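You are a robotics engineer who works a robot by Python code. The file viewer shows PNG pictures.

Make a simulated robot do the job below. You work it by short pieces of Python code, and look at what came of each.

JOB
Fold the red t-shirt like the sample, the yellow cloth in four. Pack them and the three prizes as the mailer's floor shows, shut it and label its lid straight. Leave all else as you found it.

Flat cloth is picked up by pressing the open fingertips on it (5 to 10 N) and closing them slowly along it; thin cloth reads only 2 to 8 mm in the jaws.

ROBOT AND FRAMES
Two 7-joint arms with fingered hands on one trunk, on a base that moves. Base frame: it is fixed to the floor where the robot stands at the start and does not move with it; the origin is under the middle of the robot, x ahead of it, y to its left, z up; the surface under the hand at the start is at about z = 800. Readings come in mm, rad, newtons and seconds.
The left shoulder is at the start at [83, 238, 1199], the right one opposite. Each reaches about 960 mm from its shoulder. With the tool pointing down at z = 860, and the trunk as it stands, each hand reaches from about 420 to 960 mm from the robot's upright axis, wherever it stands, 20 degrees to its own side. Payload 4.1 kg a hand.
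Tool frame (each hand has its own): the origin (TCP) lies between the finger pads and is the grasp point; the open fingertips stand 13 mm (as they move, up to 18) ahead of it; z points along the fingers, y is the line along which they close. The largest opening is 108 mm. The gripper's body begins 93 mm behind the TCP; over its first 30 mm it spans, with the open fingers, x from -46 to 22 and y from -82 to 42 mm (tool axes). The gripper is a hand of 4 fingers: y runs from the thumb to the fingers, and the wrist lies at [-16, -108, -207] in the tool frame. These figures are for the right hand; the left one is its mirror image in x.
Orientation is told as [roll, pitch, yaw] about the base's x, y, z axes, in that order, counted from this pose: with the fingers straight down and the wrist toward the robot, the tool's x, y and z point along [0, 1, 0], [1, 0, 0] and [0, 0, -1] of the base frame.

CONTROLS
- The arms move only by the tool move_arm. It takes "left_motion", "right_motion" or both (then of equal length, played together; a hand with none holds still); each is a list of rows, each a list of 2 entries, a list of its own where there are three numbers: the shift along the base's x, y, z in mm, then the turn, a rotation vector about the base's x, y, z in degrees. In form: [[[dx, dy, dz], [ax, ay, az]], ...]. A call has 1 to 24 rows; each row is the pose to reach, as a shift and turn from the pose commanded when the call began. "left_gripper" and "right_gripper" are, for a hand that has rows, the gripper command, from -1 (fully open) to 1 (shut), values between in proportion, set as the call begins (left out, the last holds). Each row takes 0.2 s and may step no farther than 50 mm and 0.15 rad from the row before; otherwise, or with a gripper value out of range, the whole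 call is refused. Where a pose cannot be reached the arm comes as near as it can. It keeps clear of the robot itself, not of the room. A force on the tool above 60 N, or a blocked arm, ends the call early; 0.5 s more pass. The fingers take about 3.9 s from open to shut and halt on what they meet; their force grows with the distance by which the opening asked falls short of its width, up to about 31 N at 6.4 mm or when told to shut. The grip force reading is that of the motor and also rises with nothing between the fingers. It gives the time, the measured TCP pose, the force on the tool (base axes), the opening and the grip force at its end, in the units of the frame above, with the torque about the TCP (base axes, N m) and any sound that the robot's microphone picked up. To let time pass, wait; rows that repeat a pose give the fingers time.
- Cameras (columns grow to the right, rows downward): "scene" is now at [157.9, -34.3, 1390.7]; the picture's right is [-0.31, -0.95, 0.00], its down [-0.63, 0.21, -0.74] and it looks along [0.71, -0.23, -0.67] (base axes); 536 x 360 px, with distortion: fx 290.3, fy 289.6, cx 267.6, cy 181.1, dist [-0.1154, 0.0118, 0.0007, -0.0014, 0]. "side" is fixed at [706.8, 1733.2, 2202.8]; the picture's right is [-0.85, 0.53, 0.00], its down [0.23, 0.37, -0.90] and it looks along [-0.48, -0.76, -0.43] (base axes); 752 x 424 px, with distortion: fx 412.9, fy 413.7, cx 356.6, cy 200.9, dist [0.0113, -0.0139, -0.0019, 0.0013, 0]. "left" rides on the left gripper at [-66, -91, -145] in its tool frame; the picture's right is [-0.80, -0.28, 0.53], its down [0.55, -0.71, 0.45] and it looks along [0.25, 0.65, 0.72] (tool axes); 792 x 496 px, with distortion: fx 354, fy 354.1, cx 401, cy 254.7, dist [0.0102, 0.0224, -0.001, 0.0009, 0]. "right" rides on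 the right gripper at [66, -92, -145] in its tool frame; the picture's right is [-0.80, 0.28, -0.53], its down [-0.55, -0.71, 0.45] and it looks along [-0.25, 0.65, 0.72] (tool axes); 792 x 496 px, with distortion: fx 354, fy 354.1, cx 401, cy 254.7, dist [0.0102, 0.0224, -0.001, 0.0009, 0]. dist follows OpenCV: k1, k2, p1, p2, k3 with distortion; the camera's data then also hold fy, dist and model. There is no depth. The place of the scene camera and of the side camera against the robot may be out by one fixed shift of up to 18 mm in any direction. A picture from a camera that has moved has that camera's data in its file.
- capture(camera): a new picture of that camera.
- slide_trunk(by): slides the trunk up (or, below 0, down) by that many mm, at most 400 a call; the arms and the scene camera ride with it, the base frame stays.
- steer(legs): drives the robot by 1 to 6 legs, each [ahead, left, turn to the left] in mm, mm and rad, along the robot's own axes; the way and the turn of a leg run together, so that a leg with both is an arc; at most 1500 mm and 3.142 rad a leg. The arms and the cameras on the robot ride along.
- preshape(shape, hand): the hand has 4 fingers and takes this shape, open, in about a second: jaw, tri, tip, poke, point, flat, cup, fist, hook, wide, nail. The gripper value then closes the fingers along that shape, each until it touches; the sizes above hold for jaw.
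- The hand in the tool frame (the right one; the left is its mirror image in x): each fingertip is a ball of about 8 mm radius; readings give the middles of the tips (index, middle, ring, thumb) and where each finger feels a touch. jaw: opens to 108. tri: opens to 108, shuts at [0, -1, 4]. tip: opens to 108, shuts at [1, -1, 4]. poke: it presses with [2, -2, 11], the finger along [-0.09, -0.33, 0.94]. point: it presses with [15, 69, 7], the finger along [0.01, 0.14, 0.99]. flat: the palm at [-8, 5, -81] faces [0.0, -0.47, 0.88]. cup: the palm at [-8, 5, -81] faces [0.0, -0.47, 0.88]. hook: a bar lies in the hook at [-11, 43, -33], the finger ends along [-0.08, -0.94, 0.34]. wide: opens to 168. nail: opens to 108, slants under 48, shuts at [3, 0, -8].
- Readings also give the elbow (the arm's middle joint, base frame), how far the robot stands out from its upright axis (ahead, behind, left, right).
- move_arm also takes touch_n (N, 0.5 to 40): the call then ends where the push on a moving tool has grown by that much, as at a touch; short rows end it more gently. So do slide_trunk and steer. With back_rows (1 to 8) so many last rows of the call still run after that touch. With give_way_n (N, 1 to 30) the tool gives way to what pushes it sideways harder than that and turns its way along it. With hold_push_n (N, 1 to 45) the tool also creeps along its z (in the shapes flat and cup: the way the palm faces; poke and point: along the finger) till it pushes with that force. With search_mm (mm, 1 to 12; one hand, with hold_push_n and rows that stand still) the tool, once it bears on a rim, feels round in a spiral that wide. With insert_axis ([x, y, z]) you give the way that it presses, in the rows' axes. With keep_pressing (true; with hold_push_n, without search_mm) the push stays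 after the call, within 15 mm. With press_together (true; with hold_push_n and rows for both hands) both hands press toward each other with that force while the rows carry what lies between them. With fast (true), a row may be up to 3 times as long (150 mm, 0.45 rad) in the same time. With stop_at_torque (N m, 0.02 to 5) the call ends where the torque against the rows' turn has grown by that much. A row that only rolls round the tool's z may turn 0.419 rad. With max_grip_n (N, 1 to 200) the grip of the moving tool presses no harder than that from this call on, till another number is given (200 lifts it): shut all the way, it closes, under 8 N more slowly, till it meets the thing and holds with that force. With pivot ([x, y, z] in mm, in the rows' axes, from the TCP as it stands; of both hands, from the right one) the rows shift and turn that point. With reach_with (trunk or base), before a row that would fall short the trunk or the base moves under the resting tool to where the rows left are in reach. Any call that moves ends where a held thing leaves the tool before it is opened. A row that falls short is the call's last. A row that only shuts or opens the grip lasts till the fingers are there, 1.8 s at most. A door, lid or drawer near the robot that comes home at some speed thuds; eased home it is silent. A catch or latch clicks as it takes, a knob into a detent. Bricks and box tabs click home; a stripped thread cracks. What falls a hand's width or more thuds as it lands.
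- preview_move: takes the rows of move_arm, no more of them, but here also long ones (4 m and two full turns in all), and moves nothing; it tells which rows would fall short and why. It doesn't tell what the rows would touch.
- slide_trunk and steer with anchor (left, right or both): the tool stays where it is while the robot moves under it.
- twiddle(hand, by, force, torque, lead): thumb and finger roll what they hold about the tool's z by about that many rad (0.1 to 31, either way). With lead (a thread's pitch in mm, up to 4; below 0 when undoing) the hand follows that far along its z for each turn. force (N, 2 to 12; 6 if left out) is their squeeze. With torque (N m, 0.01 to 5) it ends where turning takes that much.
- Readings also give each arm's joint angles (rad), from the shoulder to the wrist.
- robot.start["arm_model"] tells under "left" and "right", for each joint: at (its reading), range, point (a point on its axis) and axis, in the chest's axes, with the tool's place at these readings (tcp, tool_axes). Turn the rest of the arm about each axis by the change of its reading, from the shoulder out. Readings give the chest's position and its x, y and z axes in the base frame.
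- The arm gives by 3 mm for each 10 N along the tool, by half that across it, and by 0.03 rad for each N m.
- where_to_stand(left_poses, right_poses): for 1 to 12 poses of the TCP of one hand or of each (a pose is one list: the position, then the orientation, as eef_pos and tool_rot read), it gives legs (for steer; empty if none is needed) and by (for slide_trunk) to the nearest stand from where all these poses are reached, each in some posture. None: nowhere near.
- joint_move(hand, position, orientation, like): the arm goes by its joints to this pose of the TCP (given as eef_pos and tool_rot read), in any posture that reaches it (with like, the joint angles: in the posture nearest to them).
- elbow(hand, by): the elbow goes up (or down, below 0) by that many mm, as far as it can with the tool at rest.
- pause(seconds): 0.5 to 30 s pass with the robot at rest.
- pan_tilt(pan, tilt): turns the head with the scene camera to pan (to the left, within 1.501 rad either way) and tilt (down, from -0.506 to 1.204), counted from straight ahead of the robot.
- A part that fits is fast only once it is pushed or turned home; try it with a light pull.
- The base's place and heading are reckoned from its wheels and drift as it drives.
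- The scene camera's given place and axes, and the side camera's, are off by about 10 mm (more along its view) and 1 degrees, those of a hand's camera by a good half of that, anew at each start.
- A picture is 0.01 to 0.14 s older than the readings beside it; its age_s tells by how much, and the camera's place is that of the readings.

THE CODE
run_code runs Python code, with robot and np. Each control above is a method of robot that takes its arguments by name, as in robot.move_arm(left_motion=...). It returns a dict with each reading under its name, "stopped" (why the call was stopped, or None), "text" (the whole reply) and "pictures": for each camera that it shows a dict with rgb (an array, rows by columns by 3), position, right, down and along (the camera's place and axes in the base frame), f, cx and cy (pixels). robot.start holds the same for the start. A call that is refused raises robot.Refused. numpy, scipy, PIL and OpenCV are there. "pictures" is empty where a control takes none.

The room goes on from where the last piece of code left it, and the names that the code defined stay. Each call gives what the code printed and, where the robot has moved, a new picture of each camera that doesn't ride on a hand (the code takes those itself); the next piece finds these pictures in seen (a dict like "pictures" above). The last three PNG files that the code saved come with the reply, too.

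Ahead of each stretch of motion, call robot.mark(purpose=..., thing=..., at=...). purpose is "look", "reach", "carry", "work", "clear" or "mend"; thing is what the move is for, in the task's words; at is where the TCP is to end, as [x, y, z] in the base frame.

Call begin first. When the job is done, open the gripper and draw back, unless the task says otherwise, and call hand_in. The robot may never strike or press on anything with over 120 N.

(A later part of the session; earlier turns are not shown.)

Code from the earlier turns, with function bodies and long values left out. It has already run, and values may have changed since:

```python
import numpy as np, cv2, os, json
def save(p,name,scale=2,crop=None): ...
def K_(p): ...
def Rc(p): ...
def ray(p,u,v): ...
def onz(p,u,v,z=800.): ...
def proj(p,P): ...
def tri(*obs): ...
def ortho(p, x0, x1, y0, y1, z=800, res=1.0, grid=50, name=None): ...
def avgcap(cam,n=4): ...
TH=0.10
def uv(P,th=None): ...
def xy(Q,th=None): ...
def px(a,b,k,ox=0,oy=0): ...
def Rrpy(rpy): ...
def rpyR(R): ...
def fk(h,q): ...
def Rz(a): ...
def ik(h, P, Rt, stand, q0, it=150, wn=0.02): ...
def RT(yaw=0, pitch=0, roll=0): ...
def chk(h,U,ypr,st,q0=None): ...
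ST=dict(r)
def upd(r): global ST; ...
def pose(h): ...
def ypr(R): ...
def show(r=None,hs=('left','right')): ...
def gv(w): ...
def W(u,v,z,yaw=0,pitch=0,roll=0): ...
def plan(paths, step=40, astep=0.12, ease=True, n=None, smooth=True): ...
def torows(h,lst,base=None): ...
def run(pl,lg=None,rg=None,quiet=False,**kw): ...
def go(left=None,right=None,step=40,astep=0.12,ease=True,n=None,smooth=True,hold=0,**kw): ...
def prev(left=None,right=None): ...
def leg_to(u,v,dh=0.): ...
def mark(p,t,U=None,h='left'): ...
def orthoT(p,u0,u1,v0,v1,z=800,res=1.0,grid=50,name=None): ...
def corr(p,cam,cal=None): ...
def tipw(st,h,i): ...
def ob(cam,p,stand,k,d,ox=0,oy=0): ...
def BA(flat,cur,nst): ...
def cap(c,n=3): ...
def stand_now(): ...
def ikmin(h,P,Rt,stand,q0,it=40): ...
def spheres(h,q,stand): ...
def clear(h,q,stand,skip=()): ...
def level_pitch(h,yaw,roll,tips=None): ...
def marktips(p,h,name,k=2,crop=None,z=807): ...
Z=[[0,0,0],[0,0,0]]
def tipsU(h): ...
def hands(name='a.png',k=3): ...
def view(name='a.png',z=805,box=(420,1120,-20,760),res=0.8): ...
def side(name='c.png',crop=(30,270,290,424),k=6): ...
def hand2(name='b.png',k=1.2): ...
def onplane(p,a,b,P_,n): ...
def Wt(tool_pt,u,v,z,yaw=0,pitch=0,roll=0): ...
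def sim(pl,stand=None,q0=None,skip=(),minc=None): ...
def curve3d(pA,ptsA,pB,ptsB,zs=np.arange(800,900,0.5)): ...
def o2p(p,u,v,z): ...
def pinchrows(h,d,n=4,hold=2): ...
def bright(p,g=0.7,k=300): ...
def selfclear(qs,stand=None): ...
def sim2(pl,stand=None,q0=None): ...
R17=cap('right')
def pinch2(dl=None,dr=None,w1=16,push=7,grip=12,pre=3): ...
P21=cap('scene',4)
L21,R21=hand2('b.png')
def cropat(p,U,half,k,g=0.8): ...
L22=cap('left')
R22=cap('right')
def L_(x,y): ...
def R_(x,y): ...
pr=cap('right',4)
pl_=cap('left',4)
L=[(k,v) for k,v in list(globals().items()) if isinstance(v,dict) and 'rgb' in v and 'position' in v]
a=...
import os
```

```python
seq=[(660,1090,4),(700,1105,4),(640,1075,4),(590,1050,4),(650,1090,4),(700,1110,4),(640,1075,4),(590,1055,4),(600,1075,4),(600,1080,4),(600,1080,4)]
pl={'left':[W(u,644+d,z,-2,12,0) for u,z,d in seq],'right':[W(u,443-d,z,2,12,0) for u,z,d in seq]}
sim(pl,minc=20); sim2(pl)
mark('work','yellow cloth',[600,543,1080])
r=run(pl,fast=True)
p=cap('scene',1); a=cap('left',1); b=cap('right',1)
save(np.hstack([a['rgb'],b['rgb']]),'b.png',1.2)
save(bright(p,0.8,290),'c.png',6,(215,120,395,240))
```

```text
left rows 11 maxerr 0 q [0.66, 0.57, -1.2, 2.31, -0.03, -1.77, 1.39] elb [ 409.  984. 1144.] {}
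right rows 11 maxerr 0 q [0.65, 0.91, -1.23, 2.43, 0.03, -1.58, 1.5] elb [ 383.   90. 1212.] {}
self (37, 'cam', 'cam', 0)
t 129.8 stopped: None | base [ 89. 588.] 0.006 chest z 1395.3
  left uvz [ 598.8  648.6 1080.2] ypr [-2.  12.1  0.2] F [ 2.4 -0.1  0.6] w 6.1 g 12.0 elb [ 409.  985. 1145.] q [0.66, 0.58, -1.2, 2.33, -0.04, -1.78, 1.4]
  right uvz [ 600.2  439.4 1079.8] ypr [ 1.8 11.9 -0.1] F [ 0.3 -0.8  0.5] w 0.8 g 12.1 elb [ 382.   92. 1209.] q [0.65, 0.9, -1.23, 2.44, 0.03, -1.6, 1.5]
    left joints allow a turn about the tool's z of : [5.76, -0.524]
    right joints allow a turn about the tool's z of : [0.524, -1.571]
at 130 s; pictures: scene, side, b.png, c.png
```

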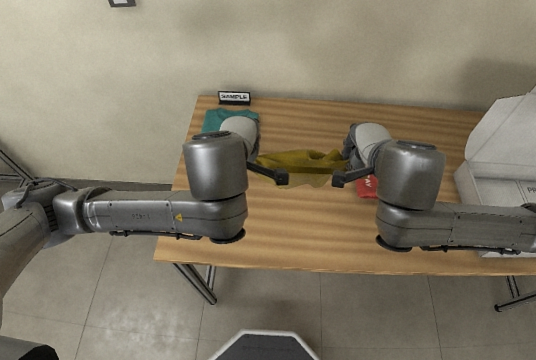

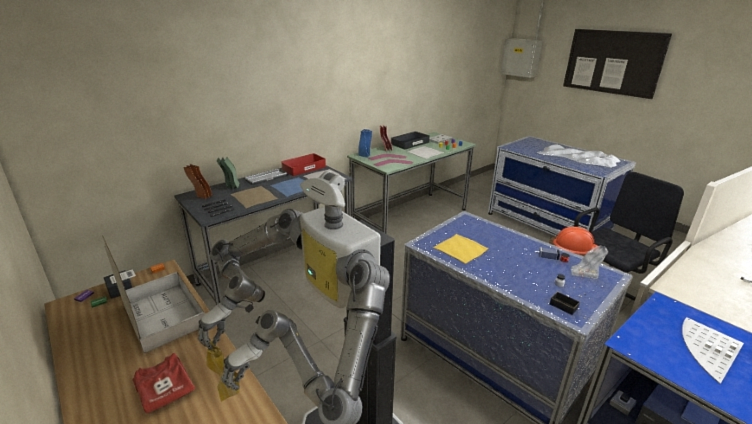

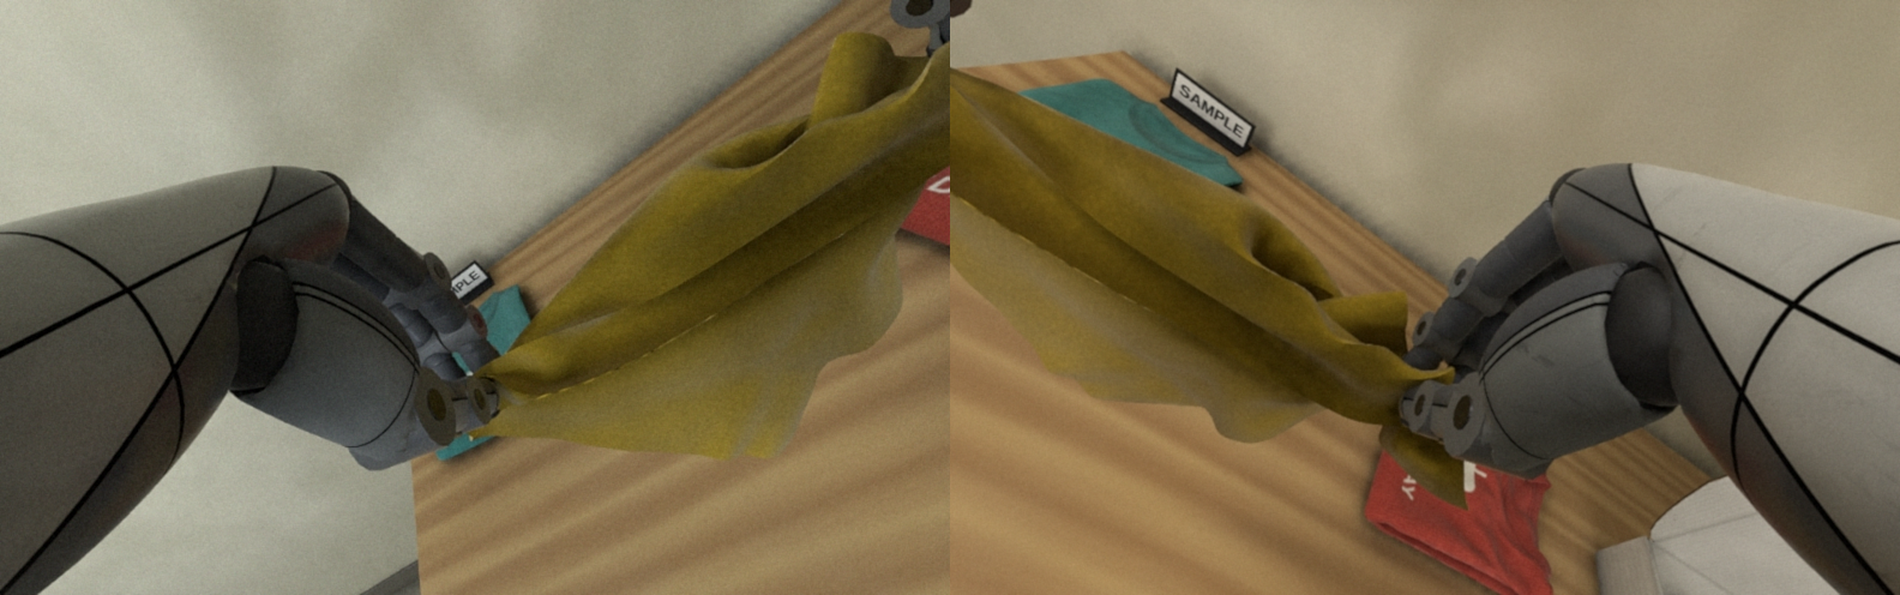

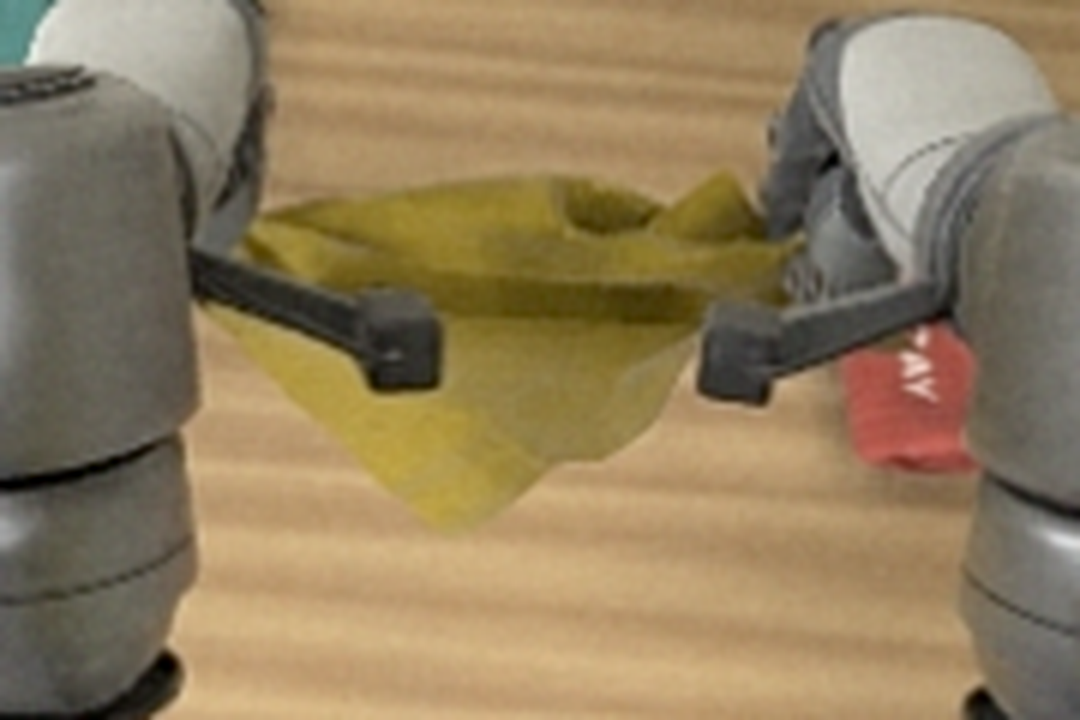

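```python
pl=plan({'left':[W(620,645,1120,-2,14,0),W(650,630,1175,-2,18,0)],'right':[W(605,430,1078,2,12,5),W(630,400,1020,2,10,45)]},step=30)
sim(pl,minc=20); sim2(pl)
mark('mend','yellow cloth',[630,400,1020])
r=upd(robot.move_arm(right_motion=[Z],right_gripper=gv(30)))
r=run(pl,rg=gv(56))
p=cap('scene',1); a=cap('left',1); b=cap('right',1)
save(np.hstack([a['rgb'],b['rgb']]),'b.png',1.2)
ps=cap('side',1); save(bright(ps,0.8,290),'c.png',7,(150,290,300,424))
```

```text
left rows 9 maxerr 0 q [0.86, 0.55, -1.11, 2.31, 0.09, -1.85, 1.38] elb [ 470.  960. 1198.] {}
right rows 9 maxerr 0 q [0.22, 1.08, -0.88, 2.03, 0.12, -0.26, 1.68] elb [ 250.   28. 1205.] {}
self (45, 'cam', 'cam', 0)
t 134.4 stopped: None | base [ 89. 588.] 0.006 chest z 1395.3
  left uvz [ 650.3  629.2 1175.2] ypr [-2.2 17.8  0. ] F [ 0.9  1.2 -0.5] w 5.9 g 12.3 elb [ 464.  954. 1188.] q [0.84, 0.53, -1.07, 2.31, 0.07, -1.86, 1.34]
  right uvz [ 630.5  400.4 1019.5] ypr [ 2.1 10.2 45.2] F [ 1.2 -0.3 -0.1] w 55.1 g 0.0 elb [ 244.   29. 1200.] q [0.21, 1.07, -0.86, 2.04, 0.14, -0.27, 1.64]
    left joints allow a turn about the tool's z of : [5.061, -0.175]
    right joints allow a turn about the tool's z of : [2.269, -6.283]
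at 135 s; pictures: scene, side, b.png, c.png
```

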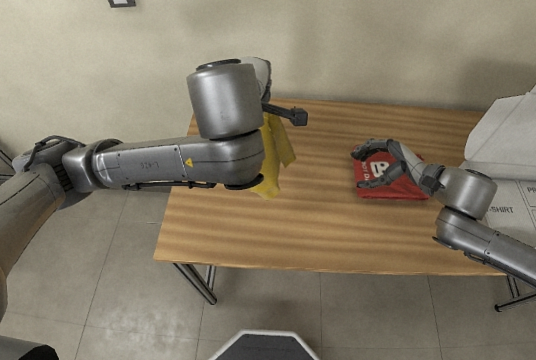

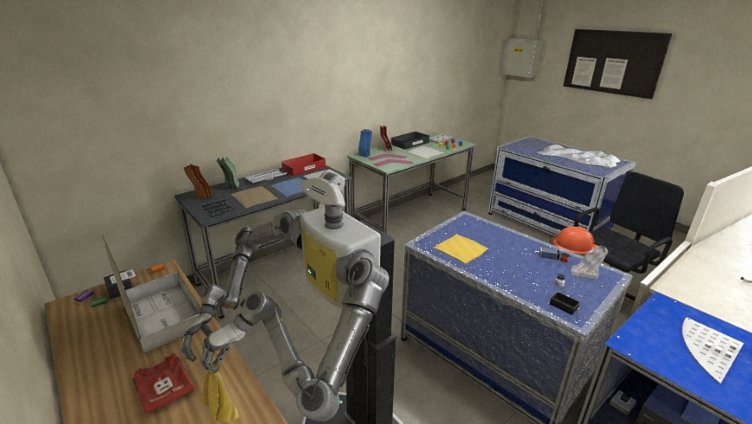

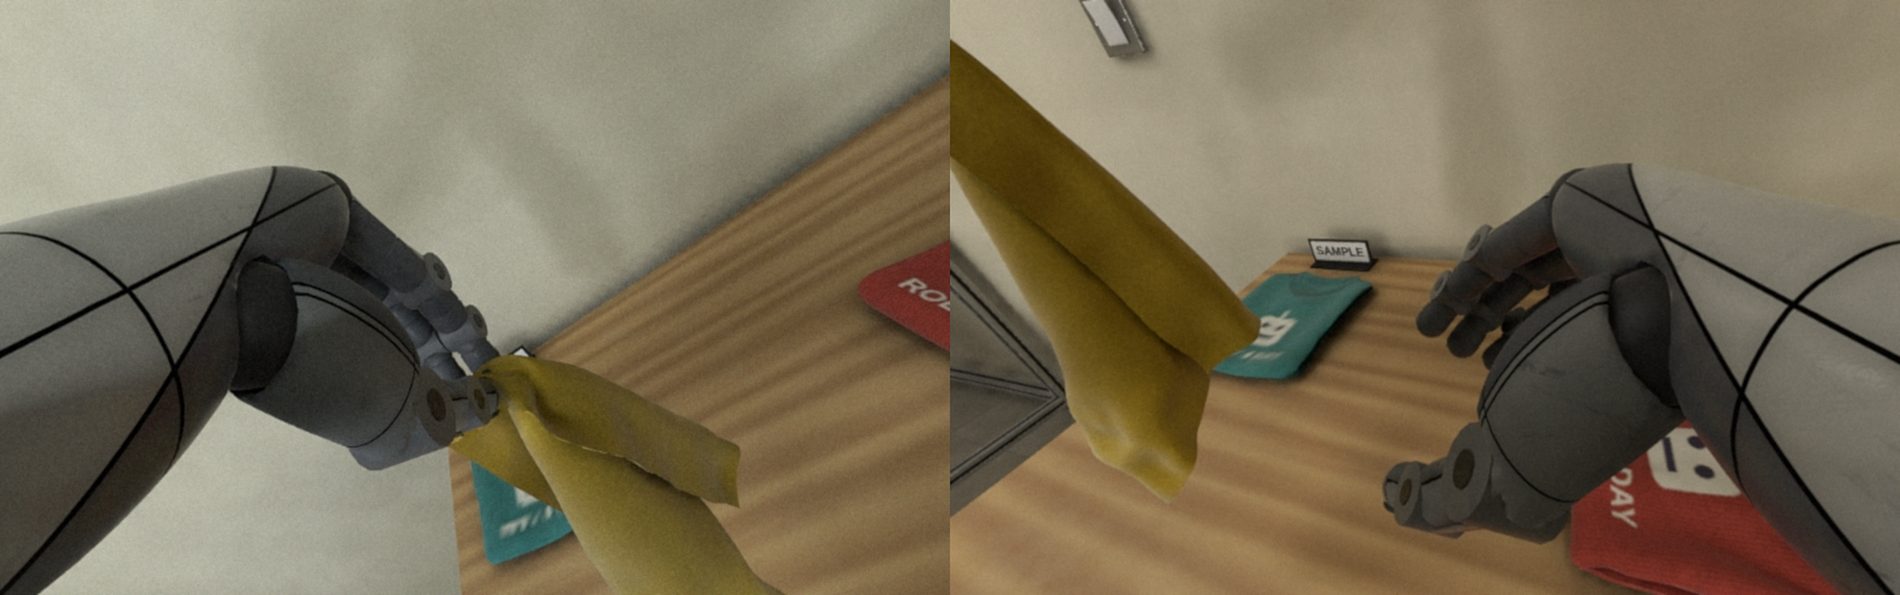

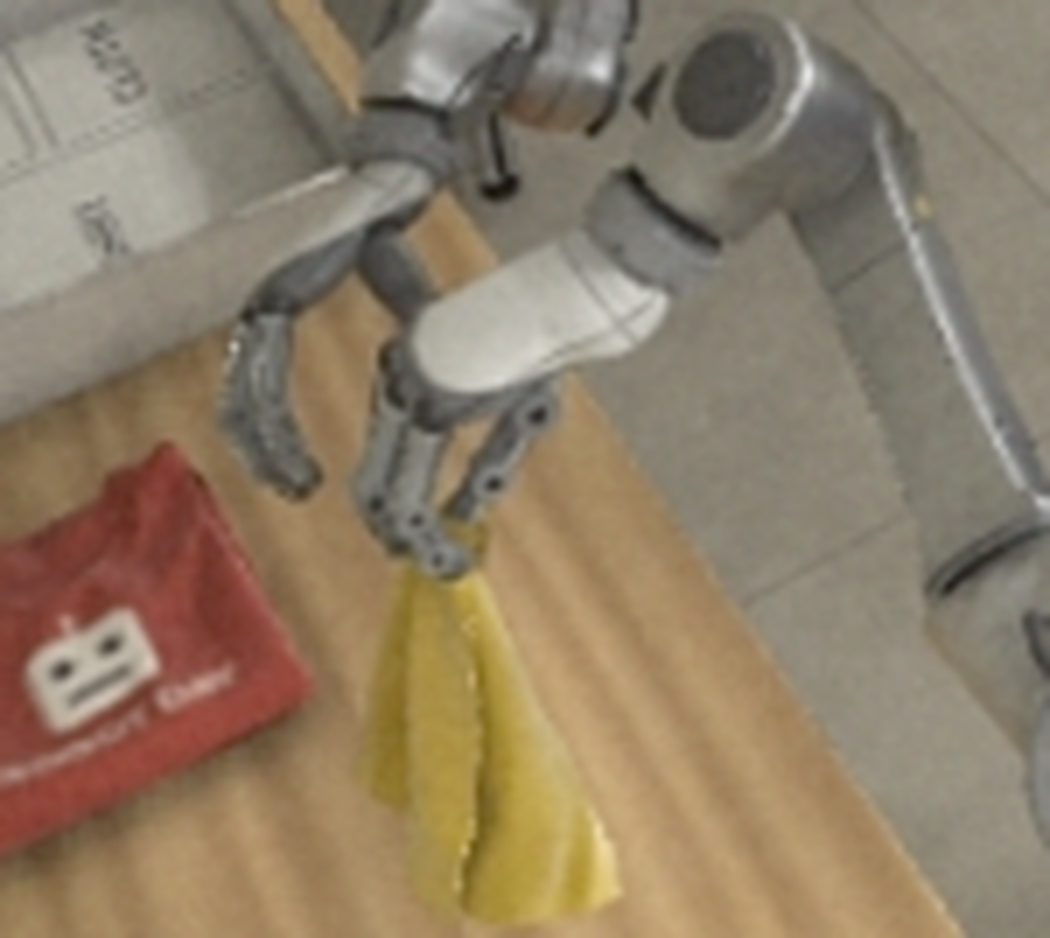

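```python
p=cap('scene',3); a=cap('left',3); b=cap('right',3); ps=cap('side',2)
save(bright(b,0.6,290),'a.png',3,(0,20,340,450))
save(bright(a,0.6,290),'b.png',4,(350,260,720,496))
save(bright(p,0.7,290),'c.png',10,(230,100,320,210))
```

```text
at 137 s; pictures: a.png, b.png, c.png
```

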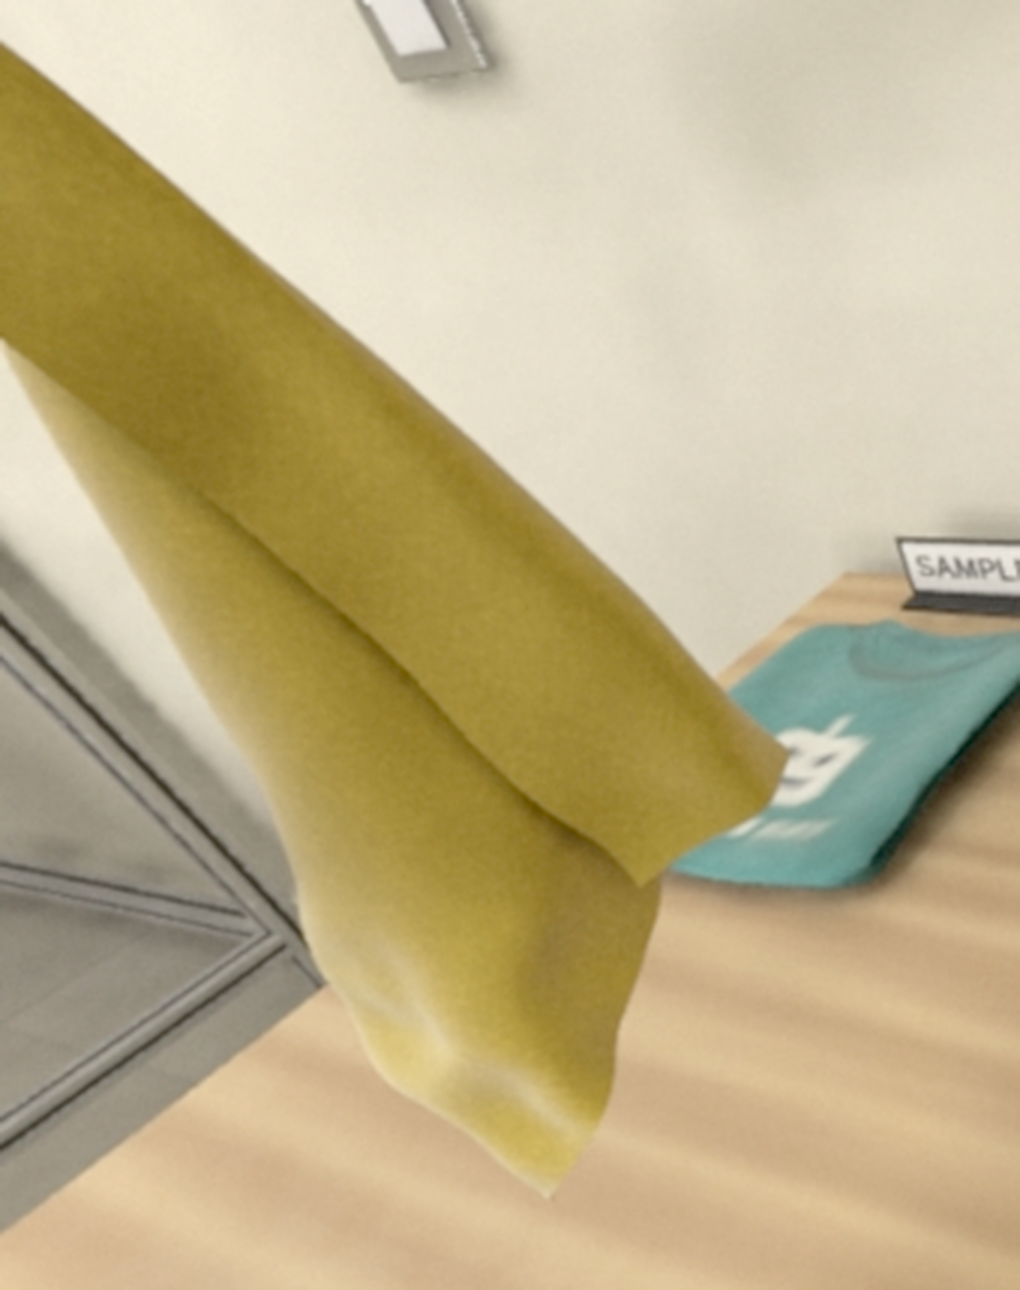

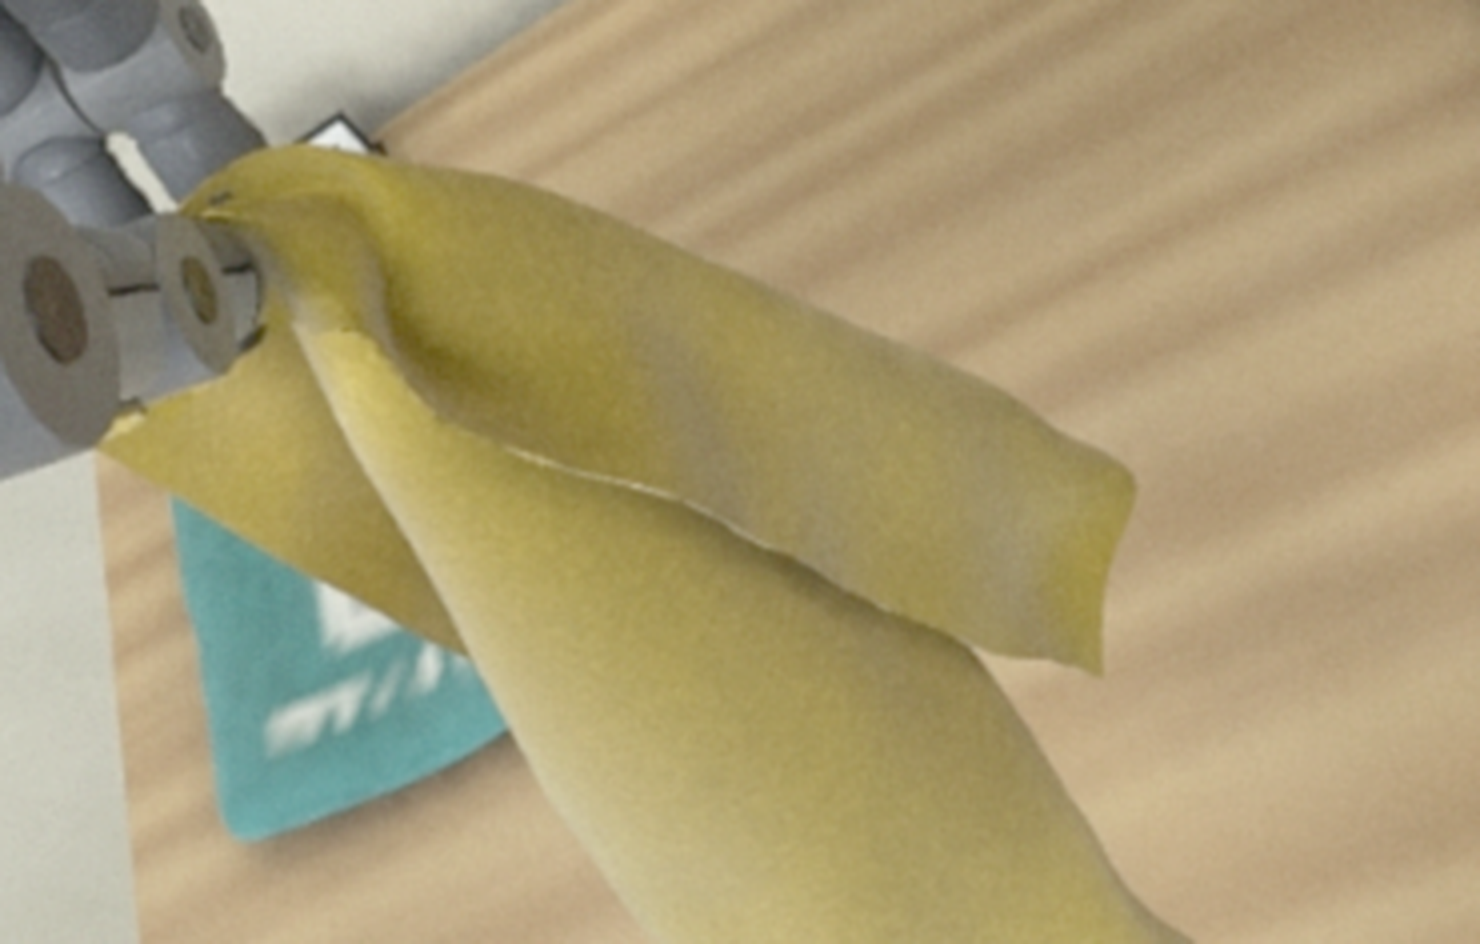

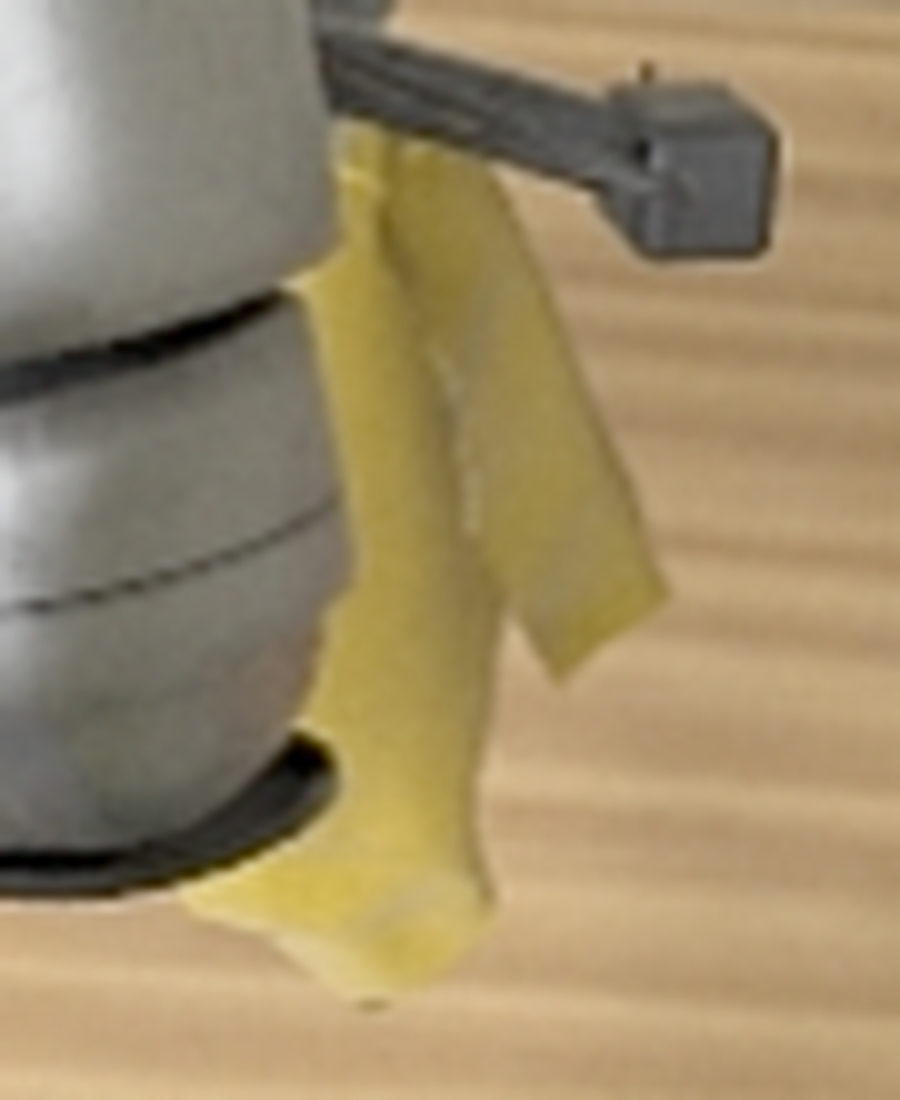

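```python
RR=lambda x,y: px(x,y,3,0,20); LL=lambda x,y: px(x,y,4,350,260); PP=lambda x,y: px(x,y,10,230,100)
for nm,obs in (('B',[(b,*RR(640,887)),(a,*LL(1100,677)),(p,*PP(562,682))]),('B2',[(b,*RR(640,887)),(a,*LL(1100,677))]),('curl',[(b,*RR(778,790)),(a,*LL(1135,485)),(p,*PP(670,595))]),('C',[(b,*RR(550,1197)),(p,*PP(375,1005))])):
    t=tri(*obs); print(nm,uv(t[0]).round(),t[1])
print('edge AB')
curve3d(b,[RR(*q) for q in ((600,848),(530,797),(470,745),(400,665),(300,575),(200,490),(100,415))],a,[LL(*q) for q in ((1100,677),(1060,660),(980,650),(890,610),(780,550),(680,500),(580,470),(500,445),(430,405))],np.arange(900,1200,0.5))
print('edge BC')
curve3d(b,[RR(*q) for q in ((680,857),(720,835),(760,810),(780,780))],a,[LL(*q) for q in ((1100,677),(1102,620),(1112,560),(1135,490),(1120,462))],np.arange(900,1200,0.5))
print('body right side')
curve3d(b,[RR(*q) for q in ((658,910),(635,980),(615,1060),(600,1120))],p,[PP(*q) for q in ((500,620),(485,720),(478,800),(493,900),(450,960),(400,1000))],np.arange(800,1100,0.5))
save(bright(ps,0.8,290),'c.png',9,(180,340,270,424))
```

```text
B [649. 567. 978.] [1.2, 2.2, 3.2]
B2 [647. 566. 978.] [0.3, 0.3]
curl [673. 541. 988.] [4.2, 4.5, 2.2]
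C [607. 612. 888.] [1.5, 1.5]
edge AB
[647.1 571.1 991. ] res 0.1
[ 643.3  577.9 1009.5] res 0.1
[ 640.6  581.8 1026.5] res 0.4
[ 641.4  588.7 1047. ] res 0.3
[ 637.4  592.2 1071. ] res 0.4
[ 633.3  594.6 1091. ] res 0.2
[ 628.5  595.2 1107. ] res 0.9
edge BC
[655.3 557.2 983. ] res 0.2
[662.  548.5 986. ] res 0.3
[669.8 540.6 989. ] res 0.3
[676.4 537.3 994. ] res 9.2
body right side
[660.5 587.2 952.5] res 0.1
[645.2 587.6 940.5] res 0.1
[627.9 584.1 929. ] res 0.0
[617.9 587.3 915.5] res 0.1
at 137 s; pictures: c.png
```

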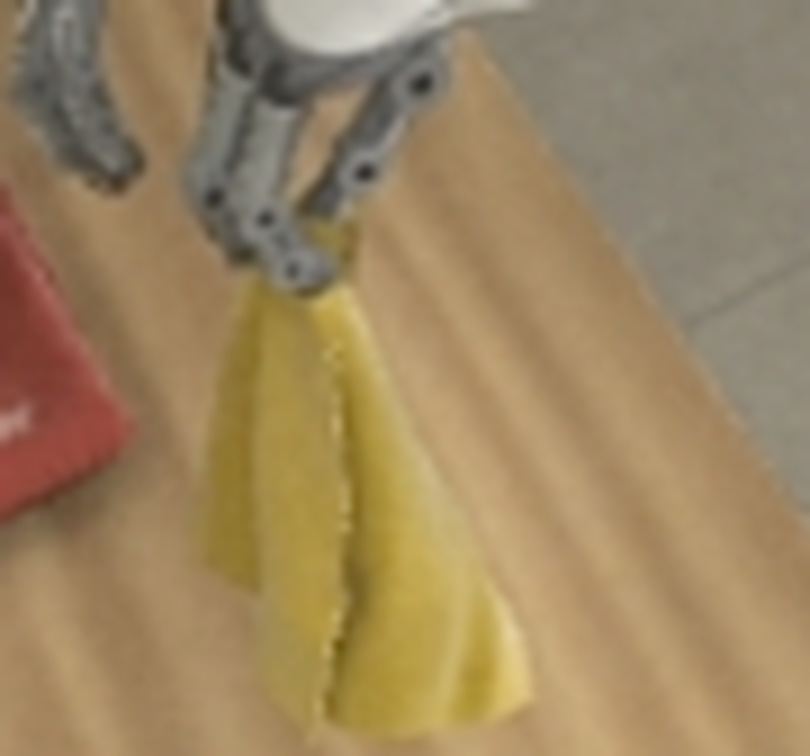

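```python
tgt=np.array([665.5,560,1003.]); ori=(22,0,74)
Rt=RT(*ori); zd=Rz(-TH)@Rt[:,2]; print(zd, Rz(-TH)@Rt[:,1])
pre=tgt-zd*65
pl=plan({'right':[W(*pre,*ori),W(*tgt,*ori)]},step=35)
sim(pl,minc=20); sim2({'right':pl['right'],'left':[pose('left')]*len(pl['right'])})
mark('reach','yellow cloth',tgt)
r=run(pl,rg=gv(50))
a=cap('left',1); b=cap('right',1)
save(np.hstack([marktips(a,'right',None,1),b['rgb']]),'b.png',1.2)
save(np.hstack([bright(a,0.6,290)[230:496,440:740],bright(b,0.6,290)[190:456,230:530]]),'a.png',3)
```

```text
[-0.4  0.9 -0.3] [0.9 0.4 0. ]
right rows 9 maxerr 0 q [0.83, 0.82, -1.58, 1.53, 0.58, 0.46, 1.8] elb [ 436.  129. 1228.] {}
self (213, 'cam', 'cam', 8)
t 139.0 stopped: None | base [ 89. 588.] 0.006 chest z 1396.3
  right uvz [ 665.8  560.4 1003.7] ypr [22.2 -0.2 74.1] F [ 2.   0.7 -0.4] w 49.2 g 0.1 elb [ 429.  127. 1222.] q [0.81, 0.81, -1.54, 1.53, 0.5, 0.44, 1.86]
    right joints allow a turn about the tool's z of : [1.222, -1.222]
at 139 s; pictures: scene, side, b.png, a.png
```

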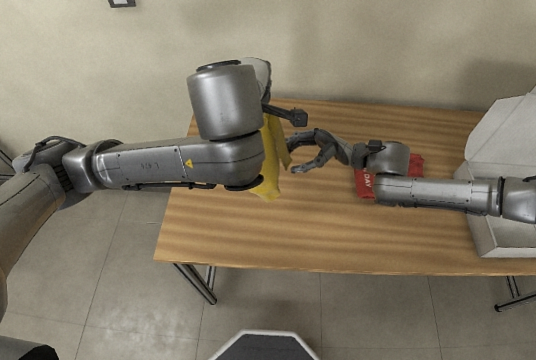

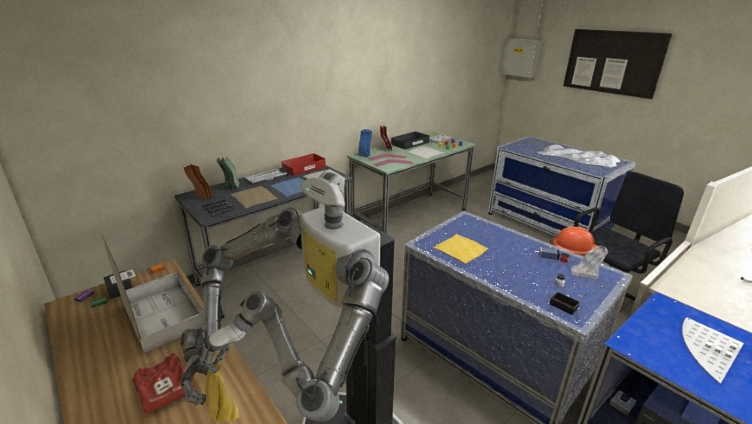

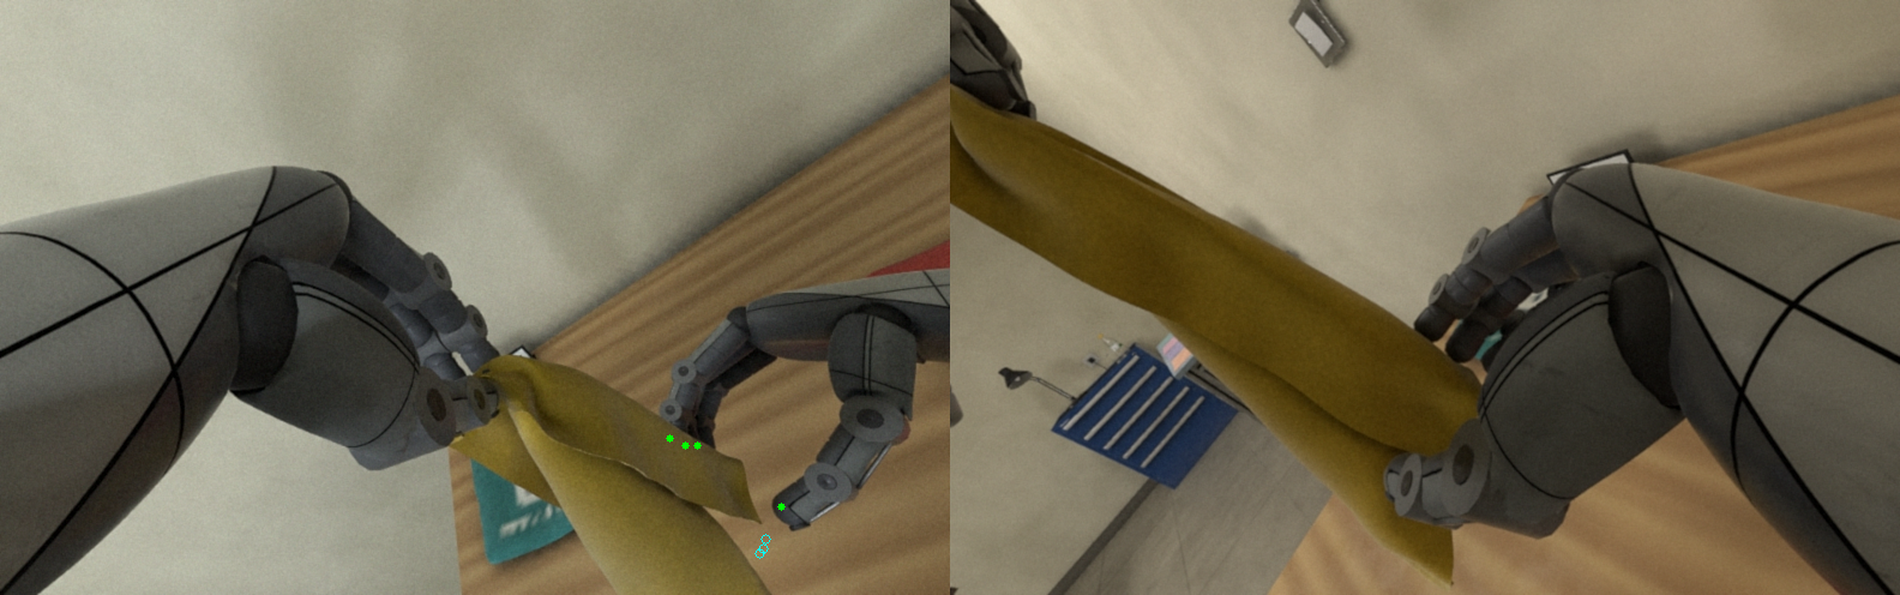

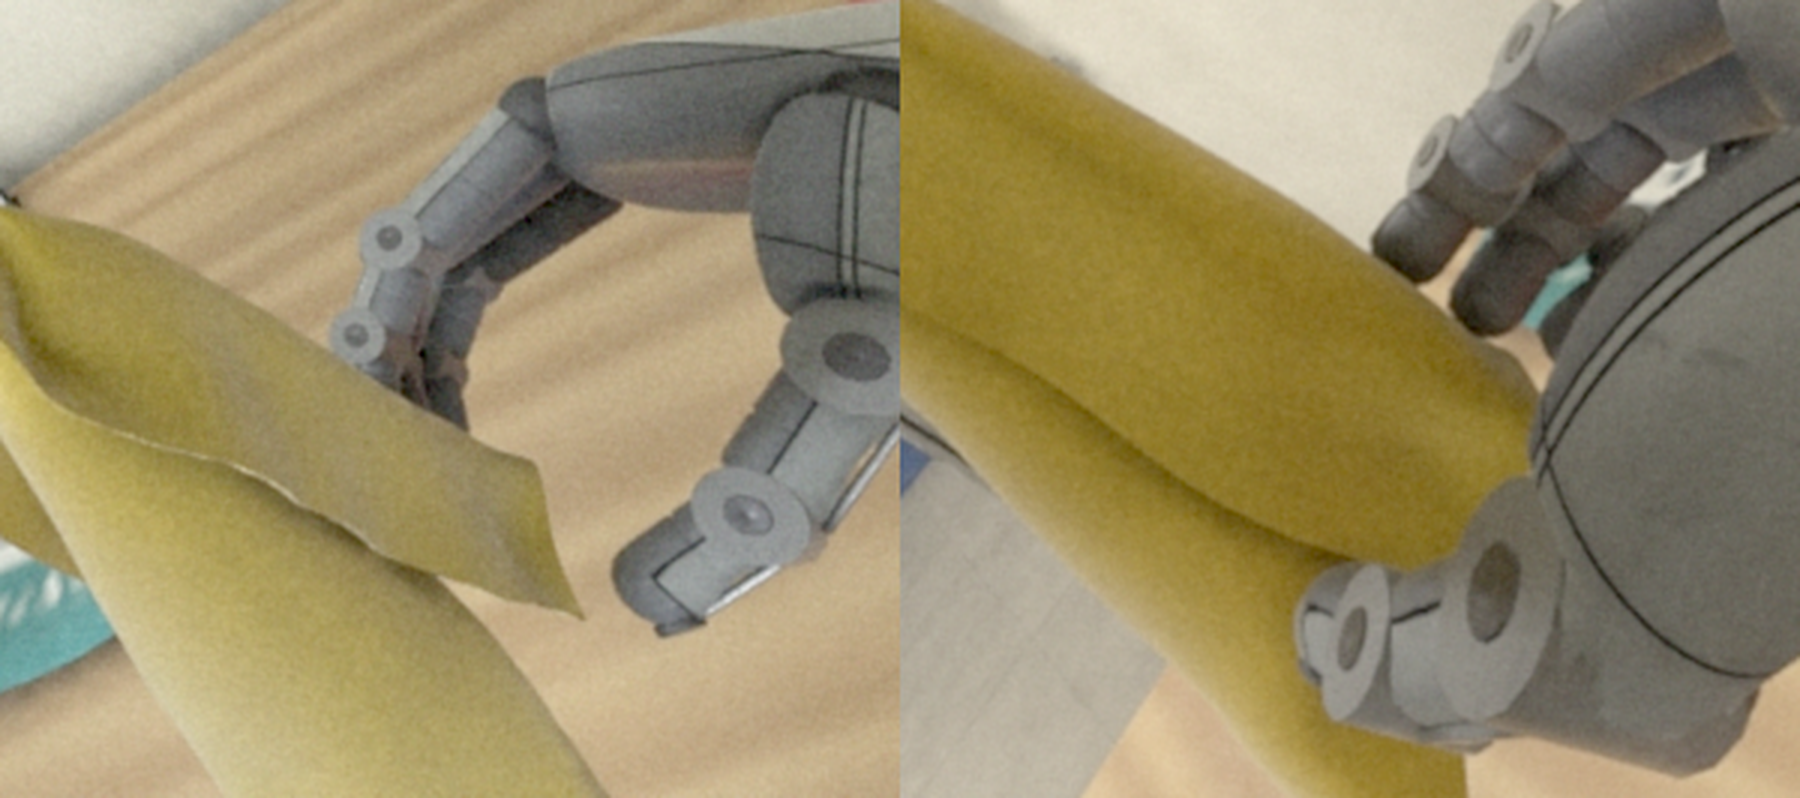

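```python
p=cap('scene',2); a=cap('left',2); b=cap('right',1)
save(bright(p,0.7,290),'c.png',12,(255,110,345,205))
save(bright(a,0.6,290),'a.png',6,(520,320,720,496))
print(tipsU('right'))
```

```text
[[692.6, 579.3, 1011.0], [695.2, 574.4, 992.2], [700.4, 568.0, 977.1], [634.3, 550.5, 1000.9]]
at 140 s; pictures: c.png, a.png
```

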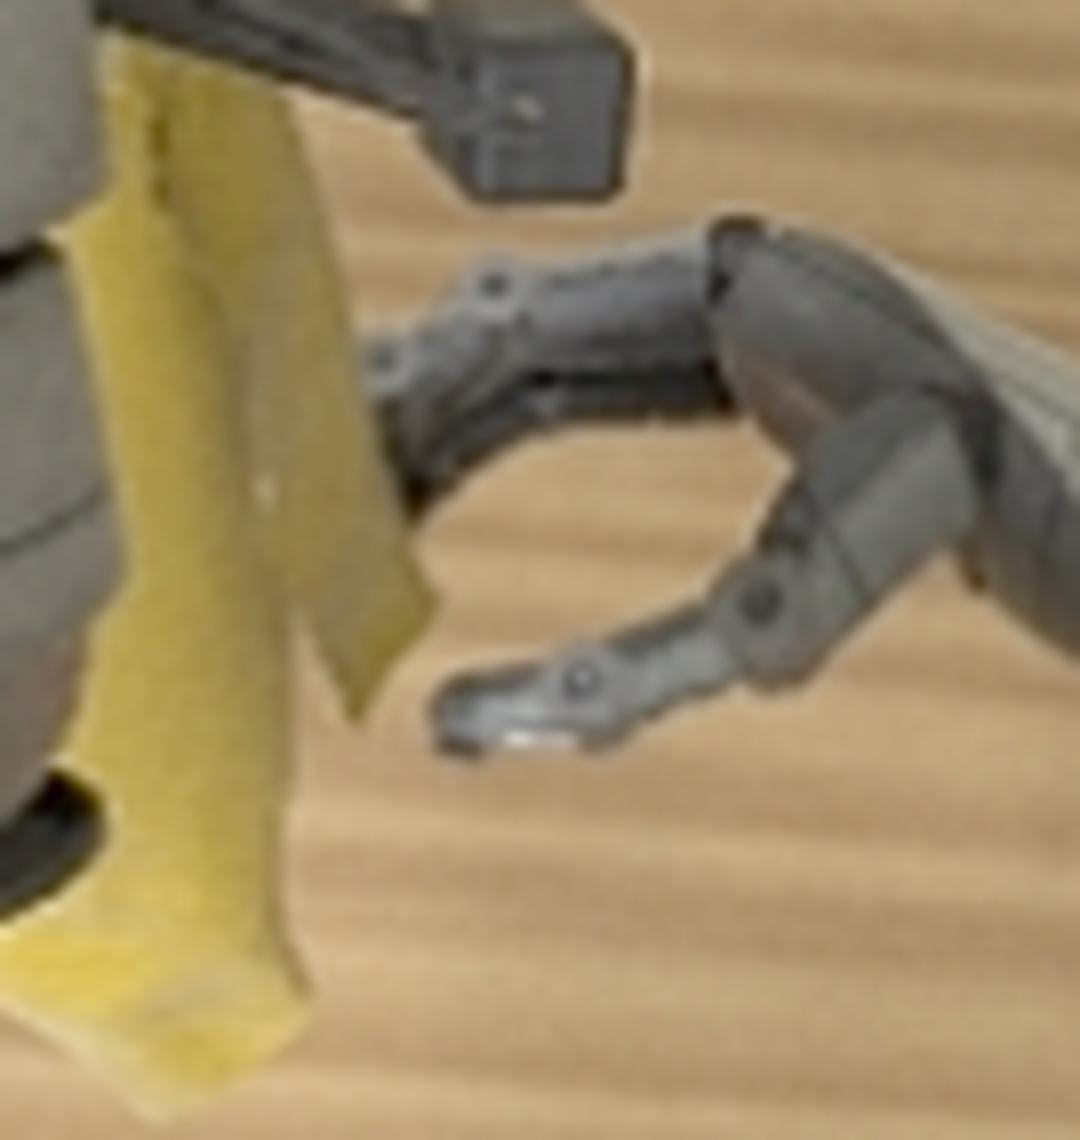

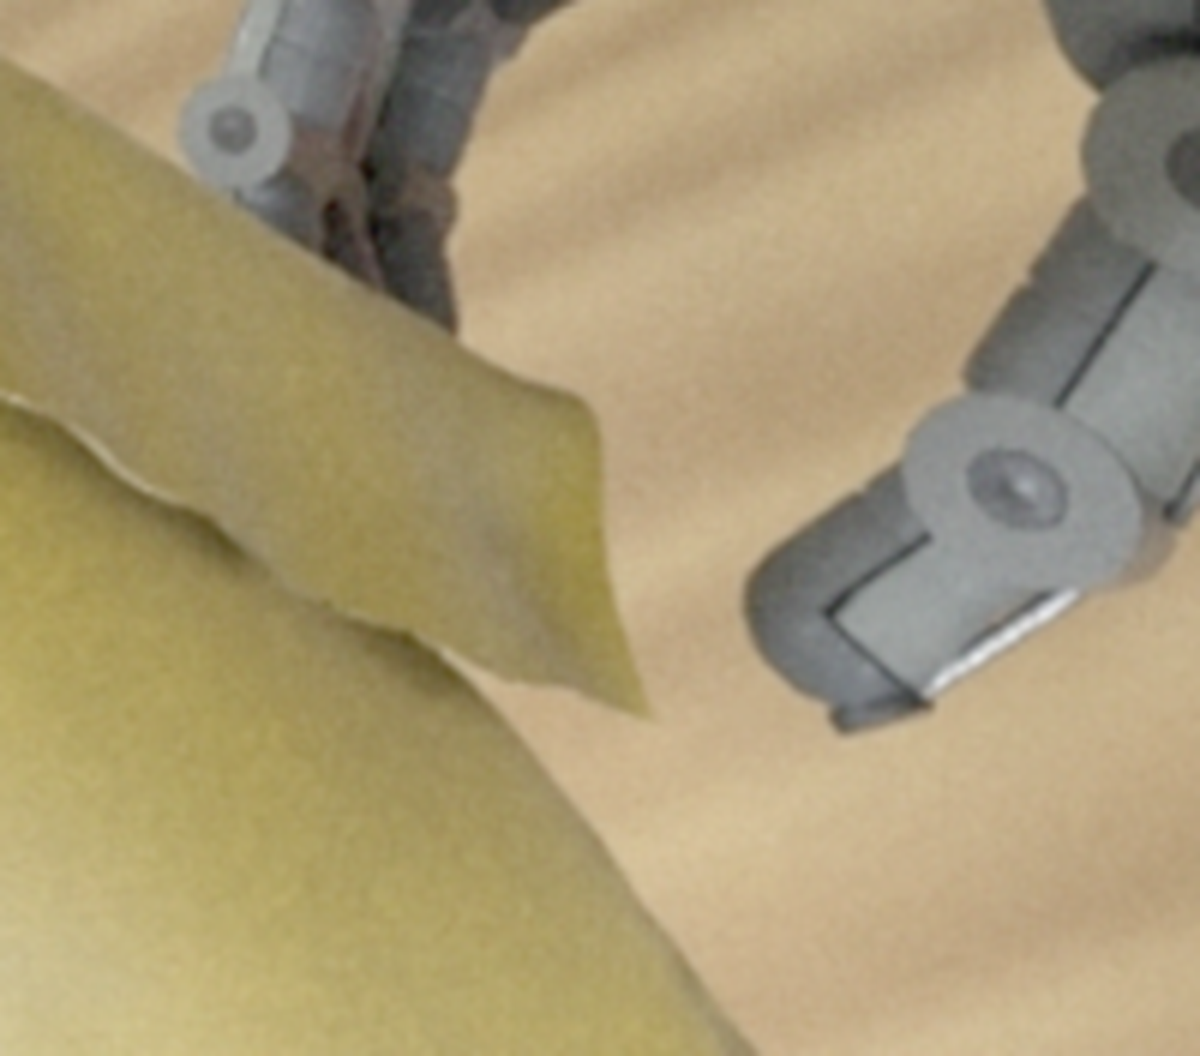

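```python
mark('reach','yellow cloth',[661,563,1002])
r=go(right=[W(661,563,1002,22,0,74)],n=2,hold=4,rg=1,max_grip_n=12)
r=upd(robot.move_arm(right_motion=[Z]*2,right_gripper=1,max_grip_n=12)); show(r,['right'])
a=cap('left',1); b=cap('right',1)
save(np.hstack([bright(a,0.6,290)[230:496,440:740],bright(b,0.6,290)[190:456,230:530]]),'a.png',3)
```

```text
t 141.6 stopped: None | base [ 89. 588.] 0.006 chest z 1396.3
  right uvz [ 660.4  563.1 1001.7] ypr [21.7  0.2 74. ] F [1.8 1.5 0. ] w 1.7 g 0.0 elb [ 423.  125. 1216.] q [0.79, 0.81, -1.51, 1.55, 0.5, 0.42, 1.83]
    left_mean force : [-0.46, -1.19, 1.15]
    right_mean force : [1.18, 1.02, -0.33]
    right joints allow a turn about the tool's z of : [1.222, -1.396]
t 142.5 stopped: None | base [ 89. 588.] 0.006 chest z 1396.3
  right uvz [ 660.4  563.1 1001.8] ypr [21.7  0.3 74. ] F [1.7 1.6 0.4] w 0.0 g 12.1 elb [ 423.  125. 1216.] q [0.79, 0.81, -1.51, 1.55, 0.5, 0.42, 1.83]
    left_mean force : [-0.46, -1.27, 0.94]
    right_mean force : [1.5, 1.68, 0.36]
    right joints allow a turn about the tool's z of : [1.222, -1.396]
at 143 s; pictures: scene, side, a.png
```

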